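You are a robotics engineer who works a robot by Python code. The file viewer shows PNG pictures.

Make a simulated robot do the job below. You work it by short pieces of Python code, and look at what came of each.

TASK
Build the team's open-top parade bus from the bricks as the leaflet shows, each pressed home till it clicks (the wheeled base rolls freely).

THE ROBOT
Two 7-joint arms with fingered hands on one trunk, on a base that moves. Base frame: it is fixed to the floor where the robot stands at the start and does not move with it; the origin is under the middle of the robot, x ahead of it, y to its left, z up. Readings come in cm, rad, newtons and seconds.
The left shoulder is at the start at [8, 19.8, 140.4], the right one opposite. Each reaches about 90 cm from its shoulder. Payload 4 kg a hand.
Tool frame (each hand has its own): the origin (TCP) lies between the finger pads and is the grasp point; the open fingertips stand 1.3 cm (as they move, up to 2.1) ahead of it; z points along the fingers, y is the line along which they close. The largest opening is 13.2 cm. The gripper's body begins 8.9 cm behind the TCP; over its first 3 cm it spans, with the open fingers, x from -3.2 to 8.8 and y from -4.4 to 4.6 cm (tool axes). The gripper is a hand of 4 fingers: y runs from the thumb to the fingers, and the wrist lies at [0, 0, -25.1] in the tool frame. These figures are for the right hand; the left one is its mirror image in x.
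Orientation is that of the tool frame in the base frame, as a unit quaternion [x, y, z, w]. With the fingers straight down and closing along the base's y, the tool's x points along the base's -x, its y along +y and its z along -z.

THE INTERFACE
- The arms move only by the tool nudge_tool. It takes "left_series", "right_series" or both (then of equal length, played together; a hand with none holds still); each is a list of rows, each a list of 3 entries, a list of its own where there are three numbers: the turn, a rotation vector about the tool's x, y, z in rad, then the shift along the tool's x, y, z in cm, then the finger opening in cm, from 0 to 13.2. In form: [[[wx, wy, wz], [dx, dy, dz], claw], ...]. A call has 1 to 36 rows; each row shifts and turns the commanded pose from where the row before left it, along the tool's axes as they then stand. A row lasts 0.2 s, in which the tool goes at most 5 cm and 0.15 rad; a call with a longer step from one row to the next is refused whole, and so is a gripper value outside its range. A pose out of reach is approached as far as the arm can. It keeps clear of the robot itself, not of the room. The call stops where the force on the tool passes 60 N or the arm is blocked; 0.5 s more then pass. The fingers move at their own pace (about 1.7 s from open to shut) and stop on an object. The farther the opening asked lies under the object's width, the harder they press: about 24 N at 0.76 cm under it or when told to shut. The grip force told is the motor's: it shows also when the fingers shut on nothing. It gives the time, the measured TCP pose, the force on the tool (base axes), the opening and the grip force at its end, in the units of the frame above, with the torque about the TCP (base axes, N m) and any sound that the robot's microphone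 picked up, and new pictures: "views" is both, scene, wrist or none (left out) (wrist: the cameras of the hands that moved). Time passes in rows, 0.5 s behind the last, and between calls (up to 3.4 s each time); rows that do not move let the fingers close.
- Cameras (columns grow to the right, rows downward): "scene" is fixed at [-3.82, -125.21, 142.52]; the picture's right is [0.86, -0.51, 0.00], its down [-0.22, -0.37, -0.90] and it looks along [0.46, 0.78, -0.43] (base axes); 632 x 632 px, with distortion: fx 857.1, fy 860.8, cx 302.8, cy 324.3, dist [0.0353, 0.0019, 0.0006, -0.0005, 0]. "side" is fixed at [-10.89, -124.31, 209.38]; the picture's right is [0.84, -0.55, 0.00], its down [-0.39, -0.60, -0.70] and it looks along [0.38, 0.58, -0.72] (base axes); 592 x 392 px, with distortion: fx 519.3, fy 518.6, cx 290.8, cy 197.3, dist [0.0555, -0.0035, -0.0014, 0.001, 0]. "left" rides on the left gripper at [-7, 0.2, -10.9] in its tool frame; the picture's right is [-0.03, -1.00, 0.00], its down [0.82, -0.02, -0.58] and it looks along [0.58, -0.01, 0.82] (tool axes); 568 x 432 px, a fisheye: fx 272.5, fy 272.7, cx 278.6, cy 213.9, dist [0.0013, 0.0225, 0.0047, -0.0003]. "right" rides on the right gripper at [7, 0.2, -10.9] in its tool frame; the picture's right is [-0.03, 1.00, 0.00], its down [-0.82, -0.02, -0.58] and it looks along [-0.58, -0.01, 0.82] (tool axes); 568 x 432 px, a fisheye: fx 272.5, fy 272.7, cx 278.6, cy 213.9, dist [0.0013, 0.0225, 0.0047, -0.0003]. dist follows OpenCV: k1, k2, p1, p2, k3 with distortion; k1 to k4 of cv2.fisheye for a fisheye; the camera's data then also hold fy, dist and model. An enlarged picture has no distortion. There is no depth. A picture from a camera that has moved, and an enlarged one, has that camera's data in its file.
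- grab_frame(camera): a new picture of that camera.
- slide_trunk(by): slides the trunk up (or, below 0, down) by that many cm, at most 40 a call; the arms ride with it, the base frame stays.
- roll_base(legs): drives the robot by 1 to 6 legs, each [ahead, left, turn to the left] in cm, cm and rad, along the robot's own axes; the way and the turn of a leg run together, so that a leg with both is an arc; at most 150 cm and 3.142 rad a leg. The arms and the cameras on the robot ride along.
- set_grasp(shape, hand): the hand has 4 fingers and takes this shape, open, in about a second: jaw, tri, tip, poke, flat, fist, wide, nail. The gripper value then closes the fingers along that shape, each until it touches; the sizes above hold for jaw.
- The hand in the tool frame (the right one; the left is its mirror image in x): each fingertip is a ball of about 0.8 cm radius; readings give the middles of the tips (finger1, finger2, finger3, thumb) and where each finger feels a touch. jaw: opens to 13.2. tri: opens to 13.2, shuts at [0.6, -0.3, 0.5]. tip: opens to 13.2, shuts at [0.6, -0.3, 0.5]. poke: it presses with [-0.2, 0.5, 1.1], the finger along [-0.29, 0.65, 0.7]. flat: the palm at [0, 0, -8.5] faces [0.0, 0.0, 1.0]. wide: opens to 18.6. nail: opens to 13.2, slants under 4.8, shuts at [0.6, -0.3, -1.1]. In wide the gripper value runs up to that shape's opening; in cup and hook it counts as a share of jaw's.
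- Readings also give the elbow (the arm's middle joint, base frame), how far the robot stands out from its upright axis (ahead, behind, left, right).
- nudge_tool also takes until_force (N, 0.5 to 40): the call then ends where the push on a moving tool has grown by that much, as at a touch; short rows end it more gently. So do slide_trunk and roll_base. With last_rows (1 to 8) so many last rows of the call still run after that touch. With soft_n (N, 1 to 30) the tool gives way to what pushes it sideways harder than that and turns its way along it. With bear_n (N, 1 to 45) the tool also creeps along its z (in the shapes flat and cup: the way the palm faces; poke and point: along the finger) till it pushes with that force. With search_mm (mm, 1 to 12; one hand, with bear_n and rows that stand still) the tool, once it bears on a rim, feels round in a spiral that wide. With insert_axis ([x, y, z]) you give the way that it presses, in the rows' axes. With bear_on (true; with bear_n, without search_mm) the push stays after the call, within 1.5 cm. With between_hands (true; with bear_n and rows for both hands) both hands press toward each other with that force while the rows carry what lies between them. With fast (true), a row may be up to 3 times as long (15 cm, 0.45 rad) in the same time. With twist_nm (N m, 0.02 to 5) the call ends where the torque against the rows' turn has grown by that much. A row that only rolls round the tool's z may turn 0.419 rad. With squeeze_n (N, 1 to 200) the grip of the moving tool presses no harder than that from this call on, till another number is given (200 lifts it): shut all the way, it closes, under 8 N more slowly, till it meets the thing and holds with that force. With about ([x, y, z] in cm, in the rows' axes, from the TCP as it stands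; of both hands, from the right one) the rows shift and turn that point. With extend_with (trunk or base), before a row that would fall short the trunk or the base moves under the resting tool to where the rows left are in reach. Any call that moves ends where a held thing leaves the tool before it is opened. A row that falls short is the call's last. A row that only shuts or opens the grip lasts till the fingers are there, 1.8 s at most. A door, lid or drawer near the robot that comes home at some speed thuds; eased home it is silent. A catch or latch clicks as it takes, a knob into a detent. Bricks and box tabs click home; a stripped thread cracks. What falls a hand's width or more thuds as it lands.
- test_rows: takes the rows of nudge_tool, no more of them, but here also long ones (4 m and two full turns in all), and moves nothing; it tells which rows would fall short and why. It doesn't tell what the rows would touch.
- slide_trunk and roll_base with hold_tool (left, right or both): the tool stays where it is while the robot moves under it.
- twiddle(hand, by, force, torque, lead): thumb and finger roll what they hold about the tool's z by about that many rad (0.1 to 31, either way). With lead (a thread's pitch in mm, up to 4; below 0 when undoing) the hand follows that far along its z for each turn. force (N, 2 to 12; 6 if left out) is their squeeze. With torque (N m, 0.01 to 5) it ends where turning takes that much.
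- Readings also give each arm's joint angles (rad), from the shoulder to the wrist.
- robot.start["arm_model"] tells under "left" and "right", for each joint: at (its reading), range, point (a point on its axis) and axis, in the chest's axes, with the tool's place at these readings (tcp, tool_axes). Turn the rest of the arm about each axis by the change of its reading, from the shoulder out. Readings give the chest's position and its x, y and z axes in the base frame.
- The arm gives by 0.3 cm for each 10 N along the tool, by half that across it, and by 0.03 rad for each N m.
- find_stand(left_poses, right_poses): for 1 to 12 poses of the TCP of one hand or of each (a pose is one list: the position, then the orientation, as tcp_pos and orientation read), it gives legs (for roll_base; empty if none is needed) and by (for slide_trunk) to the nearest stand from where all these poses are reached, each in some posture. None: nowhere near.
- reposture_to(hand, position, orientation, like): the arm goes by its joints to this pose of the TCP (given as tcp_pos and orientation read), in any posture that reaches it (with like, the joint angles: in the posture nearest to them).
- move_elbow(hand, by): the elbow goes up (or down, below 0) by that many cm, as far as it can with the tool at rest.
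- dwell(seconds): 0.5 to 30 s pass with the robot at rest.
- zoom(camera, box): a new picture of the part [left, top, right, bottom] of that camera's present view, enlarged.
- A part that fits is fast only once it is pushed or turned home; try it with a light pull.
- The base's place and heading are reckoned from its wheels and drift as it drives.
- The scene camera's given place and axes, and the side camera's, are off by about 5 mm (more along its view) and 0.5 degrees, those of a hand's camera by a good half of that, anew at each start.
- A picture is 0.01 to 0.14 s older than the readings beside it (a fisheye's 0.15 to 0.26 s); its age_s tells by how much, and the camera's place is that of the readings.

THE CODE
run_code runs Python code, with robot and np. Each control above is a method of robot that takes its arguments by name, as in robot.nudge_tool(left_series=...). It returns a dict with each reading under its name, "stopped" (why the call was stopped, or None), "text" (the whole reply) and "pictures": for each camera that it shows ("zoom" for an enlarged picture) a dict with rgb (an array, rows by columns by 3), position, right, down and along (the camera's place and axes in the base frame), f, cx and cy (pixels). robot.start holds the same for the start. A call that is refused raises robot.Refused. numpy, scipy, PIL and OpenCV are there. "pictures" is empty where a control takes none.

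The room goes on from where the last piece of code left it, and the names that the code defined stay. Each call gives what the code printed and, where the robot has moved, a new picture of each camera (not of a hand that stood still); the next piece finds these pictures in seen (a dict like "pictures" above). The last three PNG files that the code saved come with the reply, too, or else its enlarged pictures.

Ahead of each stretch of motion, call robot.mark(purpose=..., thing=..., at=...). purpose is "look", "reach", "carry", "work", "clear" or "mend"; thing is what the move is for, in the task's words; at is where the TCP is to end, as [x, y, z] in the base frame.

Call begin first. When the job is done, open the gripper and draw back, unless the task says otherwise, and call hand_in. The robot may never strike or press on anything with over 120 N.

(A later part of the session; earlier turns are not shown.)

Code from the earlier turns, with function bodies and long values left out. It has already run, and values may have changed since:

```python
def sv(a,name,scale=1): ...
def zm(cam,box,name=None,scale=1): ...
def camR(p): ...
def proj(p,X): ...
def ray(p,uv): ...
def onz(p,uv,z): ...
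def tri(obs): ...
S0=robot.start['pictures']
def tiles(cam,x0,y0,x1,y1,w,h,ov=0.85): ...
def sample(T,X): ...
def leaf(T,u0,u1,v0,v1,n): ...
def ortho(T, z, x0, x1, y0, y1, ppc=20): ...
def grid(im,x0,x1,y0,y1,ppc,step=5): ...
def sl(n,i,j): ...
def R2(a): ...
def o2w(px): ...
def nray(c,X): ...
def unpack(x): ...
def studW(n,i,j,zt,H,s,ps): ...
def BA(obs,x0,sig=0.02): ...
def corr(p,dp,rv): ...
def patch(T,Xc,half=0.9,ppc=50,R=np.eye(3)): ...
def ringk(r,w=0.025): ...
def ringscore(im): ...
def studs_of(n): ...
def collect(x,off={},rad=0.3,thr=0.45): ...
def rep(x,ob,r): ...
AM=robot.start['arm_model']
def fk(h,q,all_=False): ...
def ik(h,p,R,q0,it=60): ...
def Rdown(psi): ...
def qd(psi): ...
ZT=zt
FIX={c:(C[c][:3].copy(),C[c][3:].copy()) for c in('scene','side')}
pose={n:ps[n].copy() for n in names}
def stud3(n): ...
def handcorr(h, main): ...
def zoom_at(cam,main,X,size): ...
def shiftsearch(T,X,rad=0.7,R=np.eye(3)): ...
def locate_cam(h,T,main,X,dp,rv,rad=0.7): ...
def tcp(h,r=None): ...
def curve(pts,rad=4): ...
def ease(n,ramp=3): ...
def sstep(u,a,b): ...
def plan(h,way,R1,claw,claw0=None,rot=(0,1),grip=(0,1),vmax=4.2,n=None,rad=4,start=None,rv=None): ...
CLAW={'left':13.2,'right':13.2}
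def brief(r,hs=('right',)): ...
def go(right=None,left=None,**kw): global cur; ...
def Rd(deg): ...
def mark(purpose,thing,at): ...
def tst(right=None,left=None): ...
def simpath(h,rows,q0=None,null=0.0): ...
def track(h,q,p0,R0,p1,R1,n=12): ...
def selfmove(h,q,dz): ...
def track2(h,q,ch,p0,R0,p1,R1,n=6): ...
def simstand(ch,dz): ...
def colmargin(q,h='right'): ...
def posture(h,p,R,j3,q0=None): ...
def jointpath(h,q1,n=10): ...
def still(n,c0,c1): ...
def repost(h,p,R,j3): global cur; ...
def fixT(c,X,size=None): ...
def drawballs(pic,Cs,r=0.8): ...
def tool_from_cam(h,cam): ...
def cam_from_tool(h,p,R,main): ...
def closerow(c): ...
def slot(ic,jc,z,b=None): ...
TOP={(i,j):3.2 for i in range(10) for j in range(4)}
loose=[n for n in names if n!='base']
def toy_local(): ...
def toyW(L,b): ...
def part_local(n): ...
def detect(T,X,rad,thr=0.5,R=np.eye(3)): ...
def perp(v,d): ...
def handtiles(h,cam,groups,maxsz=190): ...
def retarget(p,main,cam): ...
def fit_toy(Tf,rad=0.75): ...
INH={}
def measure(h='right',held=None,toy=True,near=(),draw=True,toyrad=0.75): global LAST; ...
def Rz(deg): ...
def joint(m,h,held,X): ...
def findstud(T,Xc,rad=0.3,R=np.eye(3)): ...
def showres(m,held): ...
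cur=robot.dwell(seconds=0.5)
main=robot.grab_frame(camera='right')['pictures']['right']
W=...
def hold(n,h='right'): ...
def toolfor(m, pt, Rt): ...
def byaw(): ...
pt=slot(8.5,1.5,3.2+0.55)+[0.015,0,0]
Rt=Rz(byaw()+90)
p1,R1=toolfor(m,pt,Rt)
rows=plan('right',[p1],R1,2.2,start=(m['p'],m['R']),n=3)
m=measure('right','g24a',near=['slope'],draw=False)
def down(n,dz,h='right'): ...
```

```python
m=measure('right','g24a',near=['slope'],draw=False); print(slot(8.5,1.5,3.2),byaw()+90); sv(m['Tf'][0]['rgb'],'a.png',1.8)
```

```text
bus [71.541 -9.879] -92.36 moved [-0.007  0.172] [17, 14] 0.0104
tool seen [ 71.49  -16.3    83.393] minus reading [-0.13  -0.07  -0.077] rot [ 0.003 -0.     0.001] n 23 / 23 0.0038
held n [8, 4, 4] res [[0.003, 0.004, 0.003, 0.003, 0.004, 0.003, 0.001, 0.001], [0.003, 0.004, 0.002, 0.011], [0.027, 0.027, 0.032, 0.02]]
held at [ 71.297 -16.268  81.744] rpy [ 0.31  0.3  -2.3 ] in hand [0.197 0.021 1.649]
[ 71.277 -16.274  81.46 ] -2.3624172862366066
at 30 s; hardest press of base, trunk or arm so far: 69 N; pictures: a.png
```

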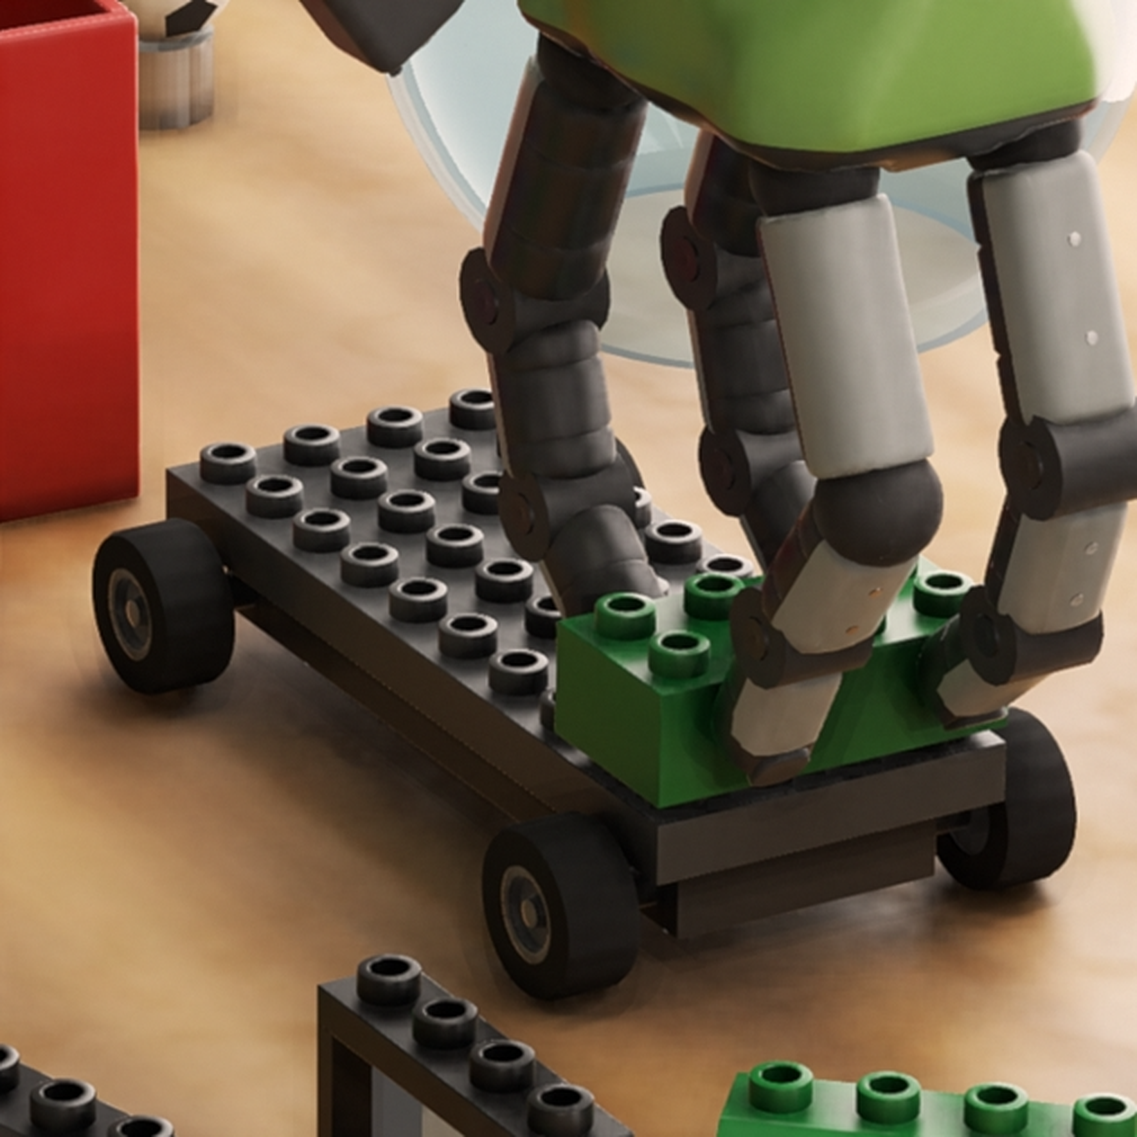

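```python
for k in range(6):
    go([[[0,0,0],[0.025,0,0.2],2.2]]+hold(2))
    if 'click' in cur['text'] or cur['stopped'] or abs(cur['right_contact_force'][2])>37: break
m=measure('right','g24a',near=['slope'],draw=False); print(slot(8.5,1.5,3.2),byaw()+90); sv(m['Tf'][0]['rgb'],'a.png',1.5)
```

```text
t 30.4 stopped: None
right W [ 71.62 -16.38  83.24] rpy [ 0.   -0.11 -1.38] F [-4.3, 0.5, 17.7] T [0.05, 0.12, -0.01] w 2.89 g 21.2
  > left_mean force: [0.16, -0.17, 0.16]
  > right_mean force: [-3.15, -0.36, 18.29]
  > right_touch: [[1.99, 1.66, 0.39], [-1.78, 1.59, 0.43], [-1.87, -1.58, 0.42], [1.97, -1.55, 0.33]]
  > right joints allow a turn about the tool's z of: [3.84, -2.269]
  > hardest press of base, trunk or arm so far: 69 N
  > stops so far: 1
t 31.4 stopped: None
right W [ 71.62 -16.41  83.19] rpy [ 0.   -0.23 -1.26] F [-4.7, -0.1, 20.2] T [0.06, 0.04, 0.03] w 2.9 g 22.0
  > left_mean force: [-0.06, 0.01, -0.25]
  > right_mean force: [-4.91, 0.16, 20.67]
  > right_touch: [[1.86, 1.69, 0.39], [-1.73, 1.62, 0.46], [-1.92, -1.61, 0.36], [1.9, -1.43, 0.42]]
  > right joints allow a turn about the tool's z of: [3.84, -2.269]
  > heard: click
  > hardest press of base, trunk or arm so far: 69 N
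  > stops so far: 1
bus [71.54  -9.957] -92.36 moved [-0.001 -0.078] [17, 14] 0.0091
tool seen [ 71.488 -16.391  83.1  ] minus reading [-0.132  0.019 -0.09 ] rot [ 0.003  0.001 -0.001] n 23 / 23 0.0043
held n [8, 4, 4] res [[0.002, 0.002, 0.003, 0.001, 0.002, 0.003, 0.001, 0.001], [0.005, 0.004, 0.009, 0.019], [0.023, 0.027, 0.035, 0.023]]
held at [ 71.304 -16.349  81.462] rpy [ 0.05 -0.05 -2.25] in hand [0.19  0.034 1.637]
[ 71.276 -16.352  81.46 ] -2.3632170369531025
at 31 s; hardest press of base, trunk or arm so far: 69 N; pictures: scene, right, side, a.png
```

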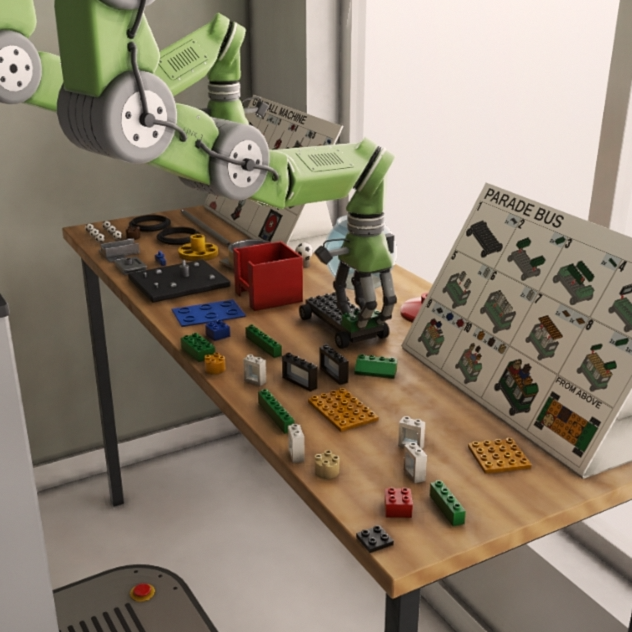

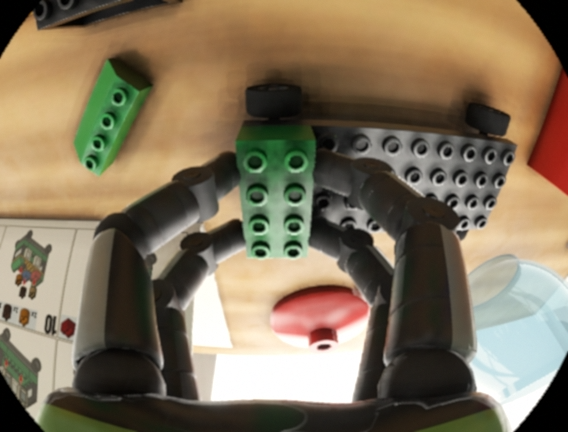

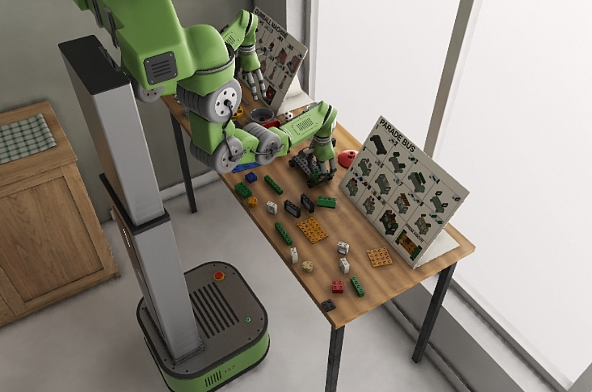

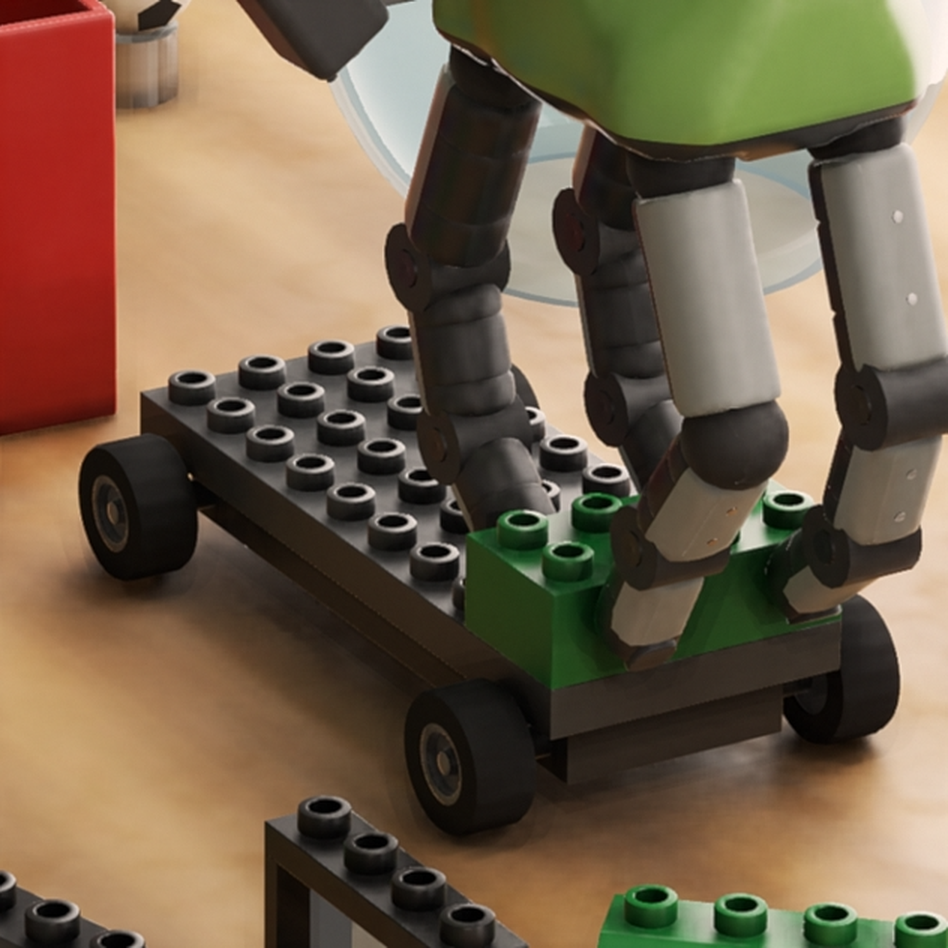

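```python
def placed(i0,i1,j0,j1,h):
    z=max(TOP[(i,j)] for i in range(i0,i1+1) for j in range(j0,j1+1))+h
    for i in range(i0,i1+1):
        for j in range(j0,j1+1): TOP[(i,j)]=z
placed(8,9,0,3,1.92)
def release(w,h='right',k=18):
    F=cur.get(h+'_mean force') or cur[h+'_contact_force']; u=max(F[2],0)/k
    return [[[0,0,0],[0,0,-u/2],CLAW[h]]]*2+closerow(w)
def check(h,rows):
    s=simpath(h,rows); rg=np.array(AM[h]['range']); jm=np.minimum(s[:,:7]-rg[:,0],rg[:,1]-s[:,:7]).min(0)
    t=tst(**{h:rows}); print(len(rows),'rows; column gap',s[:,-1].min().round(1),'joint margin',jm.min().round(2),jm.argmin()+1,t)
    return s[:,-1].min()>1.5 and t.startswith('every row')
n='g24b'; hv=np.r_[pose[n][:2],ZT+5.2]; psi=np.degrees(pose[n][2]); p,R=tcp('right')
rows=release(4.2)+plan('right',[p+[0,0,5],hv+[0,0,3.5],hv],Rd(psi),3.9,claw0=4.2,rot=(0.15,0.85),rad=4)+[[[0,0,0],[0,0,0],3.9]]*2
if check('right',rows):
    mark('clear','green 2x4 brick',p+[0,0,5]); go(rows[:6])
    mark('reach','second green 2x4 brick',hv); go(rows[6:]); print(hv,psi,cur['right_joint angles'])
    m=measure('right',None,toy=False,near=['g24b','blue','org','g16a'],draw=False)
```

```text
23 rows; column gap 7.1 joint margin 0.08 3 every row is in reach
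t 33.9 stopped: None
right W [ 71.23 -16.14  86.95] rpy [ 0.   -0.11 -2.52] F [-0.8, -0.3, -0.1] T [-0.01, 0.03, 0.02] w 4.32 g 0.0
  > right joints allow a turn about the tool's z of: [3.665, -2.443]
  > hardest press of base, trunk or arm so far: 69 N
  > stops so far: 1
t 37.5 stopped: None
right W [45.67 -5.37 83.62] rpy [ -0.25  -0.24 -87.08] F [0.7, 0.1, 0.1] T [0.0, 0.0, 0.0] w 3.77 g 0.0
  > left_mean force: [-0.02, -0.34, -0.09]
  > right_mean force: [0.05, -0.08, 0.21]
  > right joints allow a turn about the tool's z of: [1.571, -4.538]
  > hardest press of base, trunk or arm so far: 69 N
  > stops so far: 1
[45.765 -5.467 83.46 ] -86.64206809588113 [-0.939, -0.867, 1.47, 0.805, 0.515, -1.691, 1.395]
tool seen [45.691 -5.548 83.508] minus reading [ 0.021 -0.178 -0.112] rot [ 0.    -0.002  0.001] n 17 / 17 0.0037
at 38 s; hardest press of base, trunk or arm so far: 69 N; pictures: scene, right, side, 222_zoom.png, 223_zoom.png, 224_zoom.png
```

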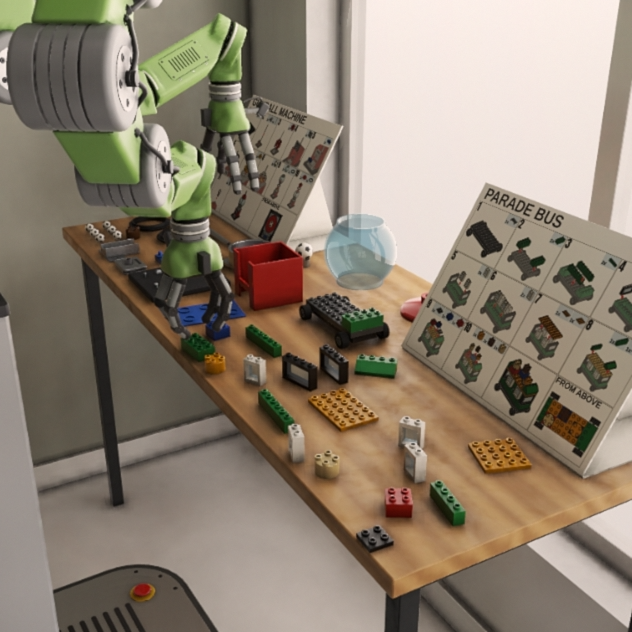

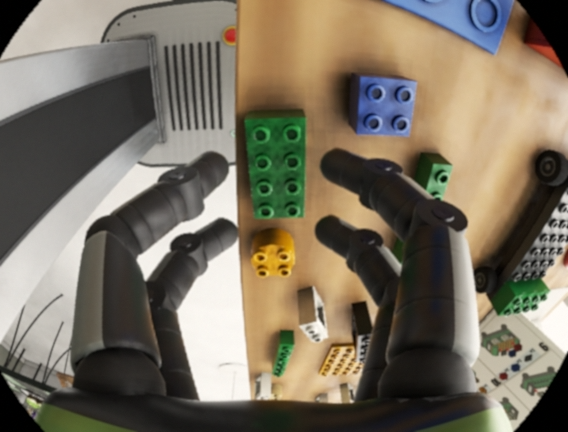

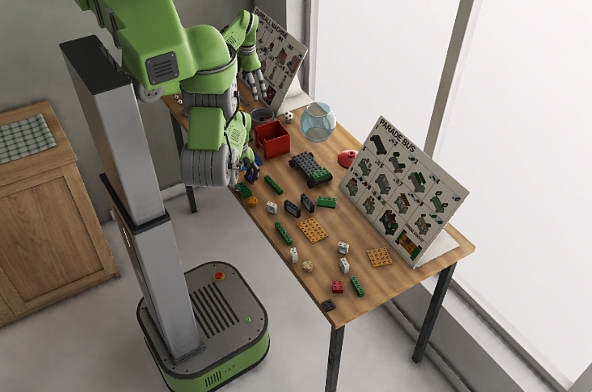

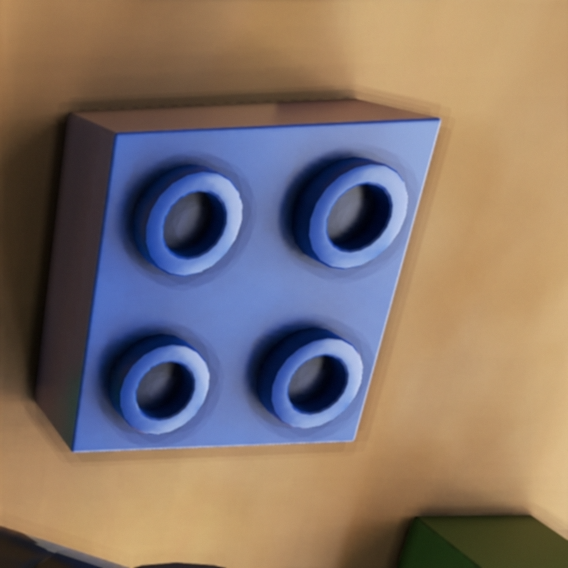

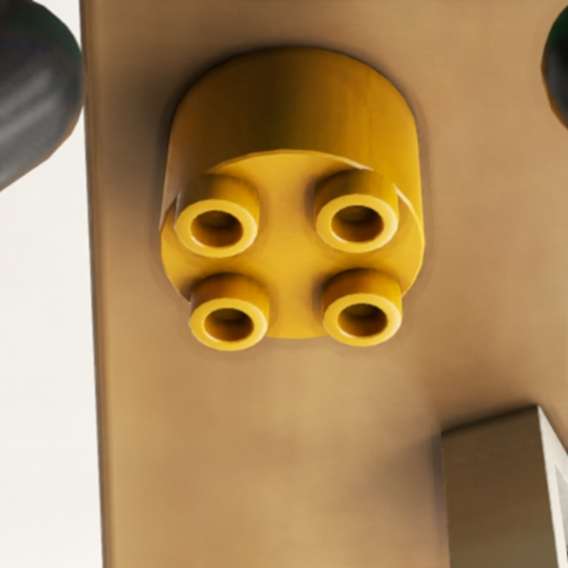

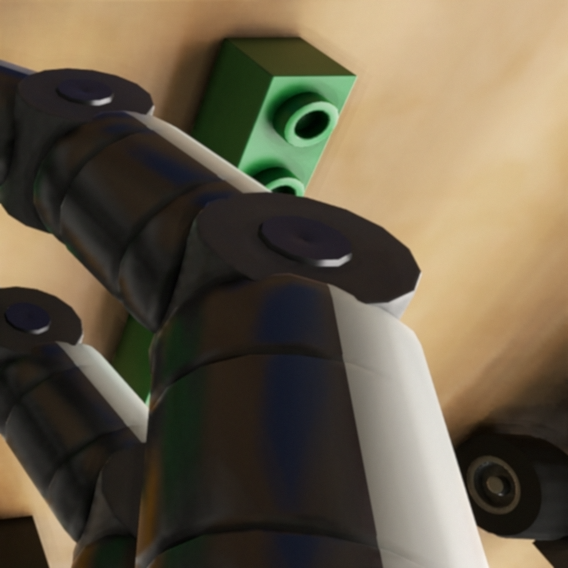

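```python
main=robot.grab_frame(camera='right')['pictures']['right']
tips=np.array(cur['right_fingertips'])@m['R'].T+m['p']; print(cur['right_fingertips'])
zr=retarget(zm('right',[180,120,380,290]),main,m['cam']); sv(drawballs(zr,tips,0.76),'a.png')
zs=fixT('scene',m['p']); sv(drawballs(zs,tips,0.76),'b.png')
ctr=slot(4.5,1.5,5); print(fit_toy([fixT('scene',ctr),fixT('side',ctr)]),pose['base'])
```

```text
[[1.83, 2.86, 0.47], [-1.78, 2.66, 0.58], [-1.8, -2.62, 0.64], [1.92, -2.79, 0.54]]
(array([ 71.494, -10.075,  -1.617]), [33, 36], np.float64(0.010671198164640117)) [71.54  -9.957 -1.612]
at 38 s; hardest press of base, trunk or arm so far: 69 N; pictures: a.png, b.png
```

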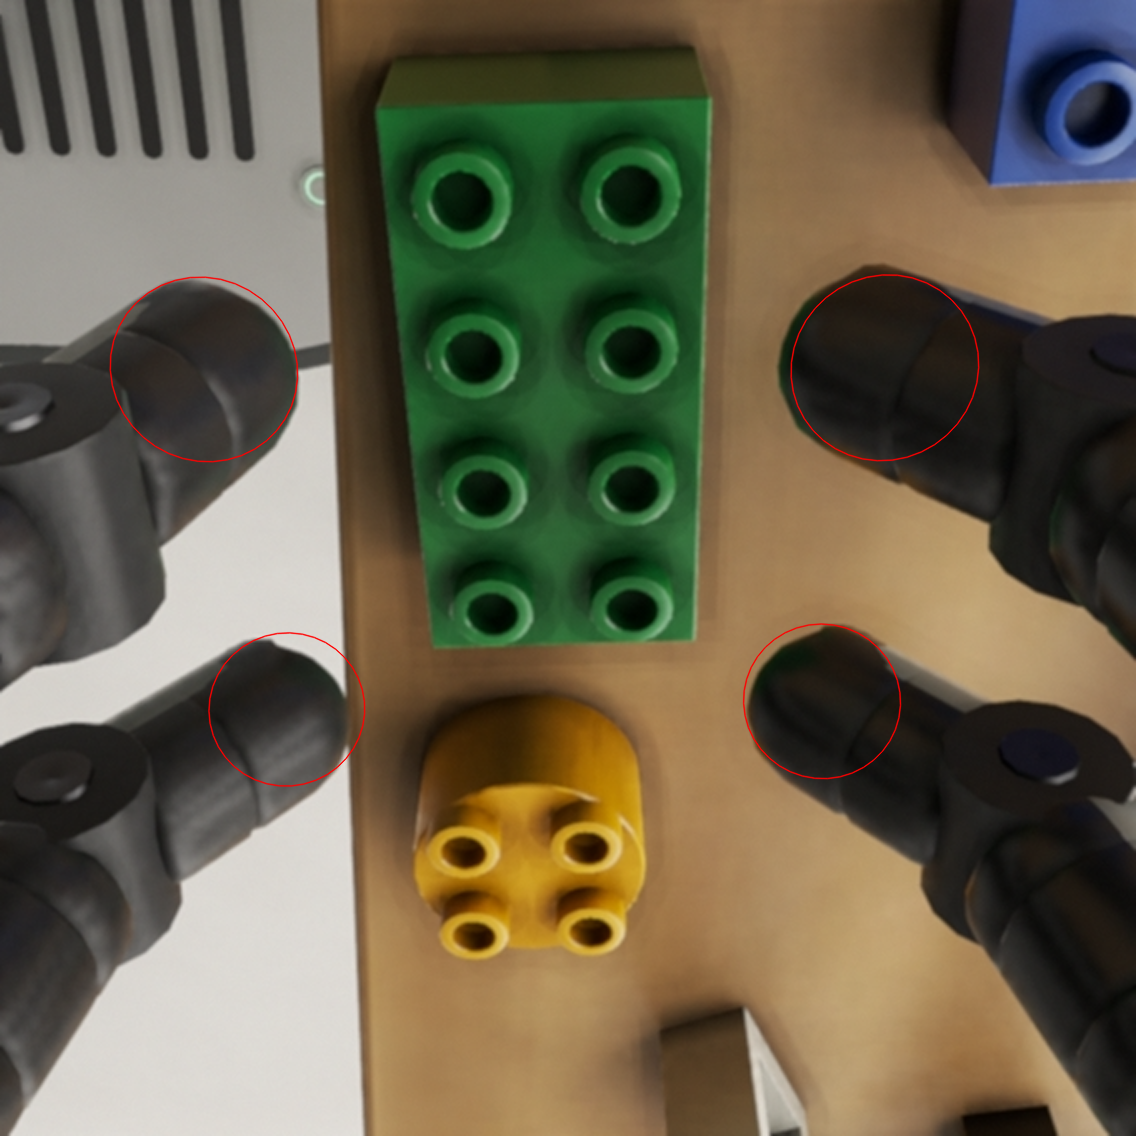

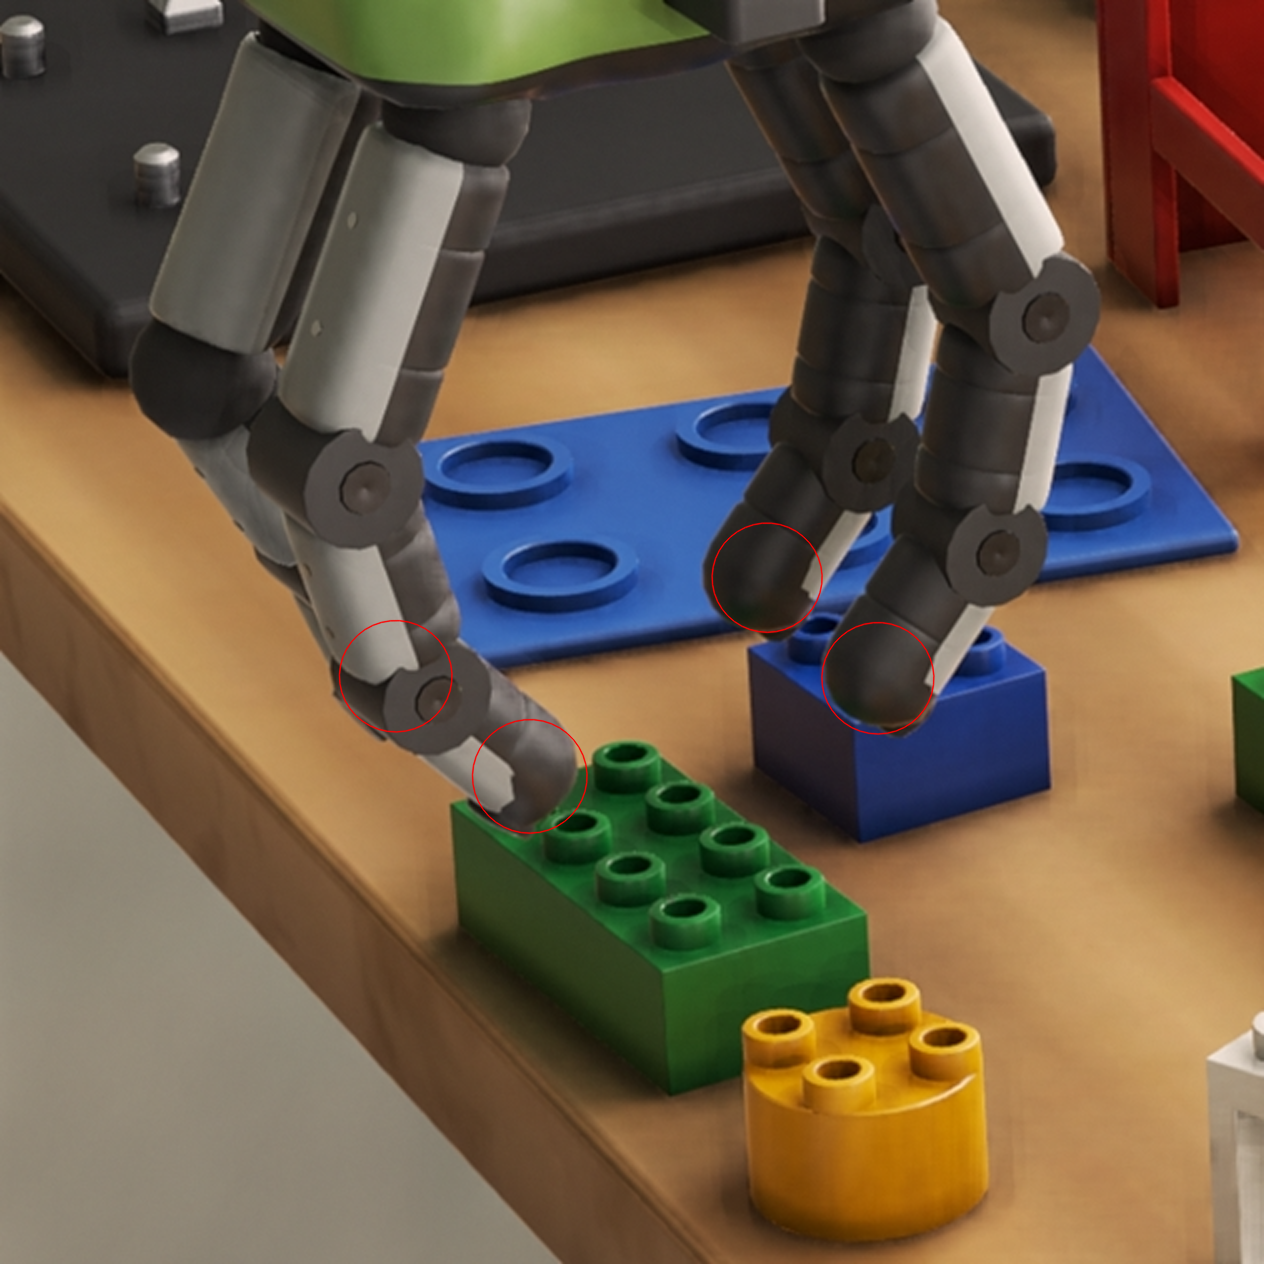

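```python
pose['base']=fit_toy([fixT('scene',ctr),fixT('side',ctr)])[0]
def grasp(n,thing,zt_,w,m,psi=None,off=(0,0),h='right',shut=None):
    psi=np.degrees(pose[n][2]) if psi is None else psi
    g=np.r_[pose[n][:2]+R2(pose[n][2])@np.array(off,float),ZT+zt_]; Rg=Rd(psi)
    rows=plan(h,[g+[0,0,(m['p'][2]-g[2])*0.6],g],Rg,CLAW[h],start=(m['p'],m['R']),rot=(0,0.5),vmax=1.8,rad=1)
    mark('reach',thing,g); c=max(w-1.0,0) if shut is None else shut
    go(**{h:rows+hold(1,h)+closerow(c)+closerow(c)})
    INH[h]=(Rg.T@(np.r_[pose[n][:2],ZT]-g),Rg.T@Rz(np.degrees(pose[n][2])))
    if n in loose: loose.remove(n)
def carry(thing,pt,Rt,lift,way=(),above=2.0,h='right',rot=(0.18,0.9),force=False):
    R1=Rt@INH[h][1].T; p1=pt-R1@INH[h][0]; p,R=tcp(h)
    rows=plan(h,[np.r_[p[:2],ZT+lift]]+list(way)+[p1+[0,0,above],p1],R1,CLAW[h],rot=rot,rad=4)+hold(3,h)
    if check(h,rows) or force: mark('carry',thing,p1); go(**{h:rows}); return True
grasp('g24b','second green 2x4 brick',1.9,3.2,m)
if cur['right_gripper_width']>2.6 and not cur['stopped']:
    if carry('second green 2x4 brick',slot(0.5,1.5,3.2+1.3),Rz(byaw()+90),8.5):
        m=measure('right','g24b'); print(slot(0.5,1.5,3.2),byaw()+90)
```

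```text
t 39.5 stopped: None
right W [45.55 -5.34 80.25] rpy [  0.08   0.08 -86.51] F [0.4, 1.1, -0.9] T [0.0, 0.03, 0.0] w 2.72 g 16.0
  > left_mean force: [0.05, 0.07, -0.01]
  > right_mean force: [-0.03, 0.09, -0.08]
  > right_touch: [[1.93, 1.69, 0.47], [-1.78, 1.58, 0.51], [-1.86, -1.63, 0.44], [1.93, -1.48, 0.47]]
  > right joints allow a turn about the tool's z of: [1.745, -4.363]
  > hardest press of base, trunk or arm so far: 69 N
  > stops so far: 1
21 rows; column gap 9.4 joint margin 0.14 3 every row is in reach
t 43.8 stopped: None
right W [72.12 -3.63 84.59] rpy [ 0.23  0.12 -2.86] F [-0.6, 0.5, -0.3] T [0.04, -0.01, 0.0] w 2.68 g 15.6
  > left_mean force: [-0.16, 0.21, 0.02]
  > right_mean force: [0.09, 0.08, 0.07]
  > right_touch: [[1.91, 1.67, 0.57], [-1.82, 1.61, 0.46], [-1.76, -1.57, 0.5], [1.84, -1.48, 0.55]]
  > right joints allow a turn about the tool's z of: [3.491, -2.618]
  > hardest press of base, trunk or arm so far: 69 N
  > stops so far: 1
bus [ 71.494 -10.079] -92.67 moved [ 0.    -0.004] [29, 28] 0.0096
tool seen [71.947 -3.715 84.478] minus reading [-0.173 -0.085 -0.112] rot [ 0.002 -0.001  0.001] n 21 / 21 0.0024
held n [8, 3, 4] res [[0.005, 0.005, 0.002, 0.002, 0.001, 0.002, 0.003, 0.002], [0.022, 0.026, 0.025], [0.017, 0.022, 0.011, 0.014]]
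held at [71.958 -3.707 82.575] rpy [ 0.15 -0.4  -4.05] in hand [-0.012 -0.003  1.903]
[71.792 -3.686 81.46 ] -2.6682864237355517
at 44 s; hardest press of base, trunk or arm so far: 69 N; pictures: scene, right, side, m.png
```

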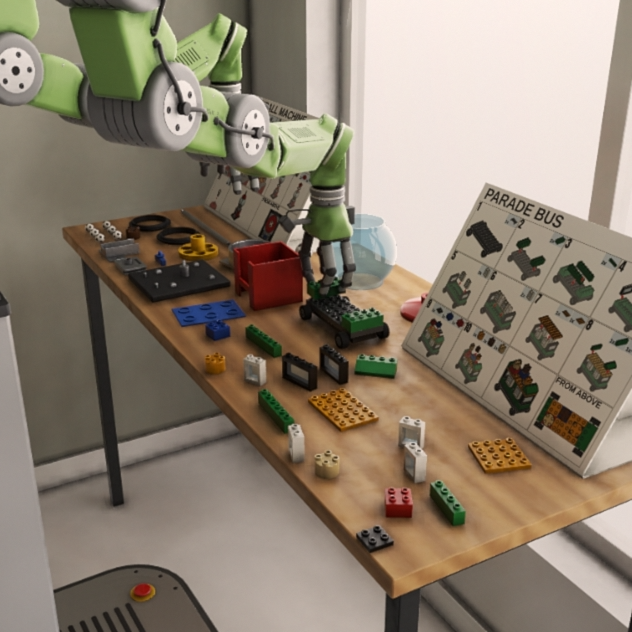

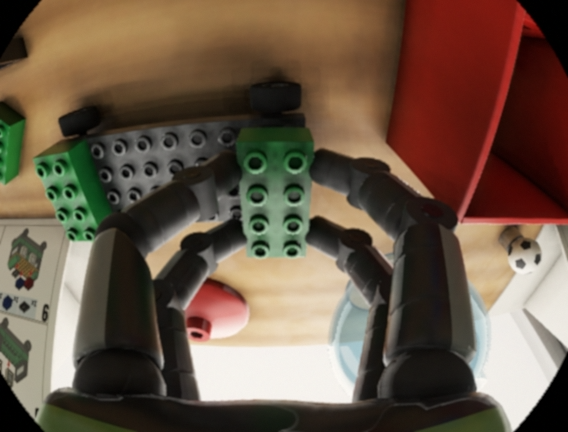

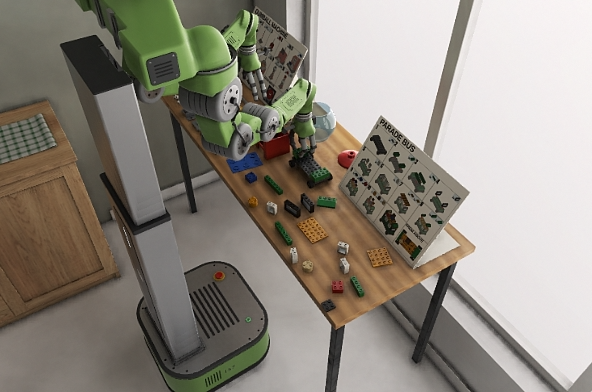

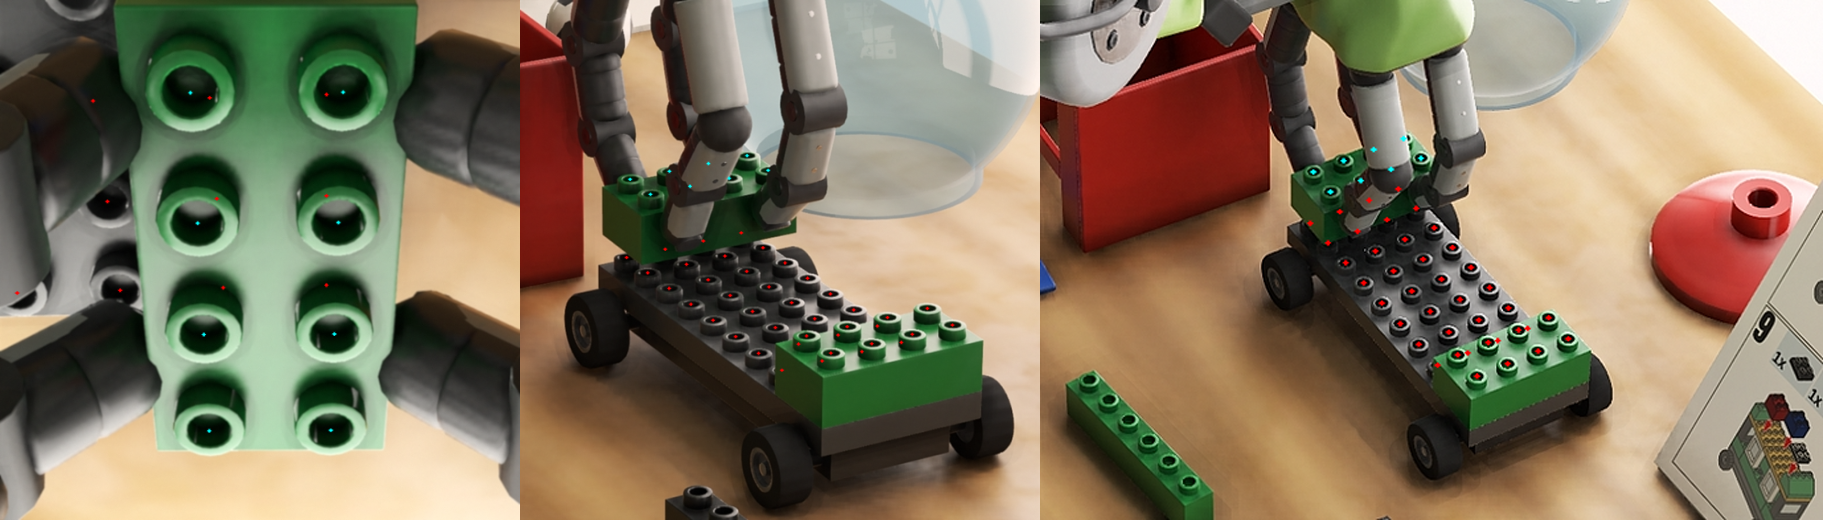

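```python
def insert(thing,m,pt,Rt,F,h='right',claw=None,step=0.2,extra=0.0):
    p1,R1=toolfor(m,pt+[0,0,0.6],Rt)
    rows=plan(h,[p1],R1,CLAW[h],start=(m['p'],m['R']),n=3)+hold(1,h)
    c=CLAW[h] if claw is None else claw
    tot=0.6+F/18+extra; n=int(np.ceil(tot/step)); d=R1.T@np.array([0,0,-tot/n])
    rows+=[[[0,0,0],d.tolist(),CLAW[h] if k<2 else c] for k in range(n)]+[[[0,0,0],[0,0,0],c]]*3
    mark('work',thing,p1-[0,0,0.6]); go(**{h:rows}); return 'click' in cur['text']
def seated(n,ic,jc,z,yaw,h='right',**kw):
    m=measure(h,n,**kw); print('error from seat',m['ph']-slot(ic,jc,z),'yaw',round((np.degrees(np.arctan2(m['Rh'][1,0],m['Rh'][0,0]))-byaw()-yaw+180)%360-180,2)); return m
ok=insert('second green 2x4 brick',m,slot(0.5,1.5,3.2),Rz(byaw()+90),22,claw=1.8)
m=seated('g24b',0.5,1.5,3.2,90)
```

```text
t 47.3 stopped: None
right W [72.03 -3.3  83.24] rpy [ 0.34  0.35 -1.37] F [-6.9, 0.7, 21.0] T [-0.04, 0.11, 0.03] w 2.87 g 23.8
  > left_mean force: [0.13, -0.19, 0.49]
  > right_mean force: [-6.79, 0.29, 20.45]
  > right_touch: [[1.95, 1.73, 0.37], [-1.76, 1.55, 0.47], [-1.86, -1.55, 0.34], [1.91, -1.49, 0.39]]
  > right joints allow a turn about the tool's z of: [3.491, -2.443]
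  > heard: click
  > hardest press of base, trunk or arm so far: 69 N
  > stops so far: 1
bus [71.511 -9.787] -92.69 moved [0.017 0.291] [25, 27] 0.0095
tool seen [71.874 -3.405 83.203] minus reading [-0.156 -0.105 -0.037] rot [ 0.003 -0.002  0.   ] n 19 / 19 0.0038
held n [8, 2, 4] res [[0.002, 0.002, 0.0, 0.001, 0.003, 0.002, 0.002, 0.001], [0.005, 0.009], [0.001, 0.006, 0.016, 0.024]]
held at [71.826 -3.384 81.469] rpy [ 0.38  0.07 -2.73] in hand [0.042 0.004 1.734]
error from seat [0.015 0.011 0.009] yaw -0.04
at 47 s; hardest press of base, trunk or arm so far: 69 N; pictures: scene, right, side, m.png
```

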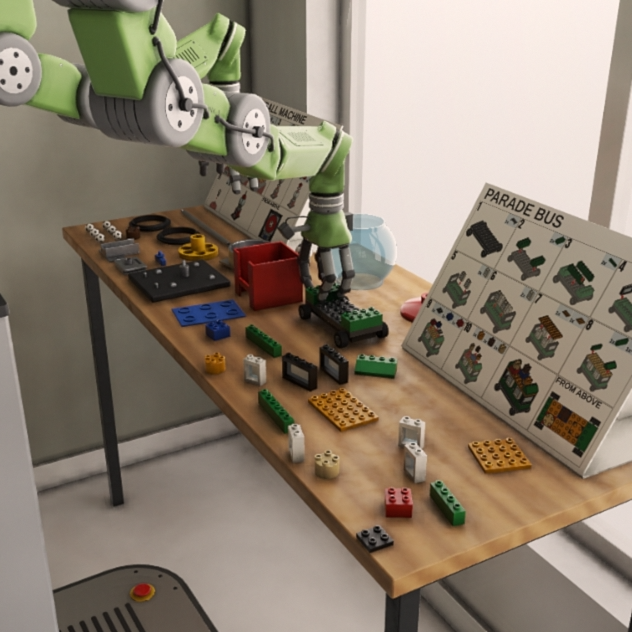

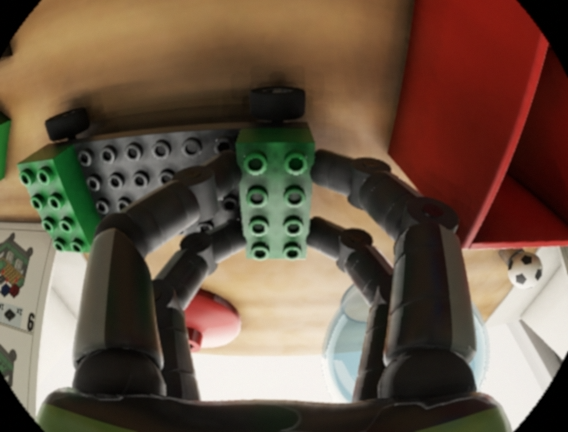

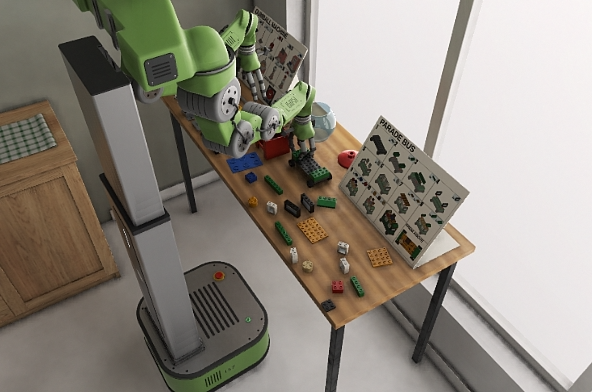

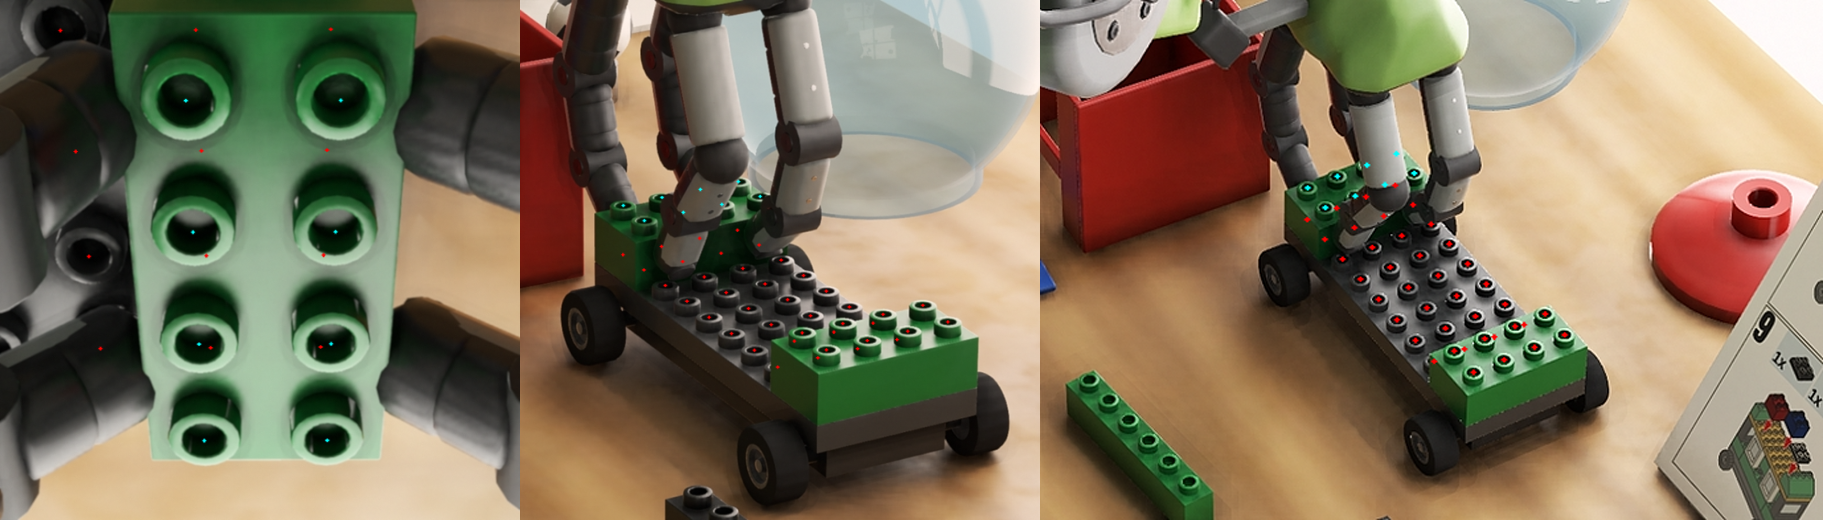

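```python
placed(0,1,0,3,1.92)
scc=corr(S0['scene'],*FIX['scene']); sdc=corr(S0['side'],*FIX['side'])
# from the start pictures (2x crops read earlier)
for nm,a,b in [('box top right-far',(603/2,513/2),(579/2,267/2)),('box top right-near',(505/2,527/2),(531/2,283/2)),('box top left-far',(561/2,484/2),(553/2,240/2))]:
    print(nm,tri([(scc,np.array(a)-0.25),(sdc,np.array(b)-0.25)]))
print('box bottom',onz(scc,[[603/2,602/2],[506/2,618/2]],ZT))
print('globe',tri([(scc,[361,251.5]),(sdc,[318,121])]))
print('leaf',onz(scc,[[403.5,350],[583,474]],ZT),tri([(scc,[486,183]),(sdc,[381.5,115.5])]))
```

```text
box top right-far (array([71.499,  4.211, 87.214]), [0.05, 0.05])
box top right-near (array([61.356,  4.517, 87.742]), [0.05, 0.05])
box top left-far (array([72.288, 14.172, 86.861]), [0.22, 0.22])
box bottom [[71.4    4.178 78.26 ]
 [61.824  5.653 78.26 ]]
globe (array([87.336,  7.843, 83.977]), [0.03, 0.03])
leaf [[ 75.545 -22.459  78.26 ]
 [ 74.025 -63.013  78.26 ]] (array([ 90.267, -23.089, 104.706]), [0.11, 0.11])
at 47 s; hardest press of base, trunk or arm so far: 69 N; pictures: none, as the robot has not moved
```

```python
SH={'right':np.array([28.5,-28.8]),'left':np.array([28.5,10.8])}
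def radial(p,h='right'): d=p[:2]-SH[h]; return np.r_[d/np.linalg.norm(d),0]
def next_pick(thing0,thing,n,m,w_rel,w_open,zt_,w,way,lift=5,psi=None,off=(0,0),shut=None,hover=None,ff=0.0,h='right',go_=True,rot=(0.12,0.8)):
    psi=np.degrees(pose[n][2]) if psi is None else psi
    g=np.r_[pose[n][:2]+R2(pose[n][2])@np.array(off,float),ZT+zt_]; Rg=Rd(psi)
    F=(cur.get(h+'_mean force') or cur[h+'_contact_force'])[2]; u=max(F,0)/18
    back=m['R'].T@(np.array([0,0,u])+radial(m['p'],h)*u*ff)
    pre=[[[0,0,0],(back/2).tolist(),CLAW[h]]]*2+closerow(w_rel)
    p=m['p']-radial(m['p'],h)*u*(0.25-ff)*0+0
    end=[g+[0,0,5],g] if hover is None else [g+[0,0,hover+3],g+[0,0,hover]]
    rows=plan(h,[p+[0,0,lift]]+list(way)+end,Rg,w_open,claw0=w_rel,start=(p,m['R']),rot=rot,grip=(0.15,0.6),rad=4)
    c=max(w-1.4,0) if shut is None else shut
    tail=[[[0,0,0],[0,0,0],w_open]]*(1 if hover is None else 3)+(closerow(c)+closerow(c) if hover is None else [])
    if not check(h,pre+rows[:33]) or not go_: print('NOT MOVED'); return False
    mark('clear',thing0,p); go(**{h:pre})
    mark('reach',thing,end[-1]); go(**{h:rows+tail})
    if hover is None:
        INH[h]=(Rg.T@(np.r_[pose[n][:2],ZT]-g),Rg.T@Rz(np.degrees(pose[n][2]))); loose.remove(n)
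        return abs(cur[h+'_gripper_width']-w)<0.6 and not cur['stopped']
    return not cur['stopped']
if next_pick('second green 2x4 brick','green 1x6 brick','g16a',m,4.0,2.7,1.85,1.6,[],lift=4.5):
    pose['base']=fit_toy([fixT('scene',ctr),fixT('side',ctr)])[0]
    if carry('green 1x6 brick',slot(4.5,3,3.2+2.9),Rz(byaw()),9,above=1.0):
        m=measure('right','g16a'); print(slot(4.5,3,3.2),byaw())
```

```text
22 rows; column gap 9.0 joint margin 0.23 3 every row is in reach
t 49.2 stopped: None
right W [71.93 -3.57 83.4 ] rpy [ 0.11  0.57 -1.37] F [-0.3, 0.5, -0.8] T [0.0, 0.01, -0.02] w 3.91 g 0.0
  > right joints allow a turn about the tool's z of: [3.491, -2.443]
  > hardest press of base, trunk or arm so far: 69 N
  > stops so far: 1
t 54.8 stopped: None
right W [56.11 -9.32 80.47] rpy [ -0.42  -0.72 -87.57] F [-0.1, 0.1, 0.2] T [0.0, 0.02, 0.01] w 1.19 g 23.9
  > left_mean force: [-0.09, -0.19, -0.24]
  > right_mean force: [-0.06, -0.02, 0.08]
  > right_touch: [[1.88, 0.93, 0.42], [-1.87, 0.8, 0.44], [-1.89, -0.77, 0.32], [1.81, -0.64, 0.42]]
  > right joints allow a turn about the tool's z of: [1.92, -4.189]
  > hardest press of base, trunk or arm so far: 69 N
  > stops so far: 1
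12 rows; column gap 8.4 joint margin 0.21 3 every row is in reach
t 57.3 stopped: None
right W [ 74.04 -10.25  86.01] rpy [ -0.01   0.32 -92.75] F [0.1, 0.1, -0.2] T [0.03, 0.01, 0.01] w 1.19 g 24.0
  > left_mean force: [0.07, -0.23, 0.33]
  > right_mean force: [0.41, 0.3, -0.07]
  > right_touch: [[1.84, 0.93, 0.32], [-1.85, 0.78, 0.42], [-1.87, -0.72, 0.41], [1.82, -0.7, 0.53]]
  > right joints allow a turn about the tool's z of: [2.094, -4.014]
  > hardest press of base, trunk or arm so far: 69 N
  > stops so far: 1
bus [ 71.503 -10.016] -92.73 moved [ 0.001 -0.002] [32, 32] 0.0098
tool seen [ 73.911 -10.263  86.094] minus reading [-0.129 -0.013  0.084] rot [-0.004 -0.002 -0.001] n 21 / 21 0.0031
held n [6, 4, 4] res [[0.001, 0.002, 0.002, 0.003, 0.005, 0.003], [0.028, 0.029, 0.027, 0.028], [0.019, 0.021, 0.018, 0.012]]
held at [73.978 -9.905 84.136] rpy [  0.09  -0.04 -93.69] in hand [0.359 0.046 1.959]
[ 73.9  -10.13  81.46] -92.73177894972454
at 57 s; hardest press of base, trunk or arm so far: 69 N; pictures: scene, right, side, m.png
```

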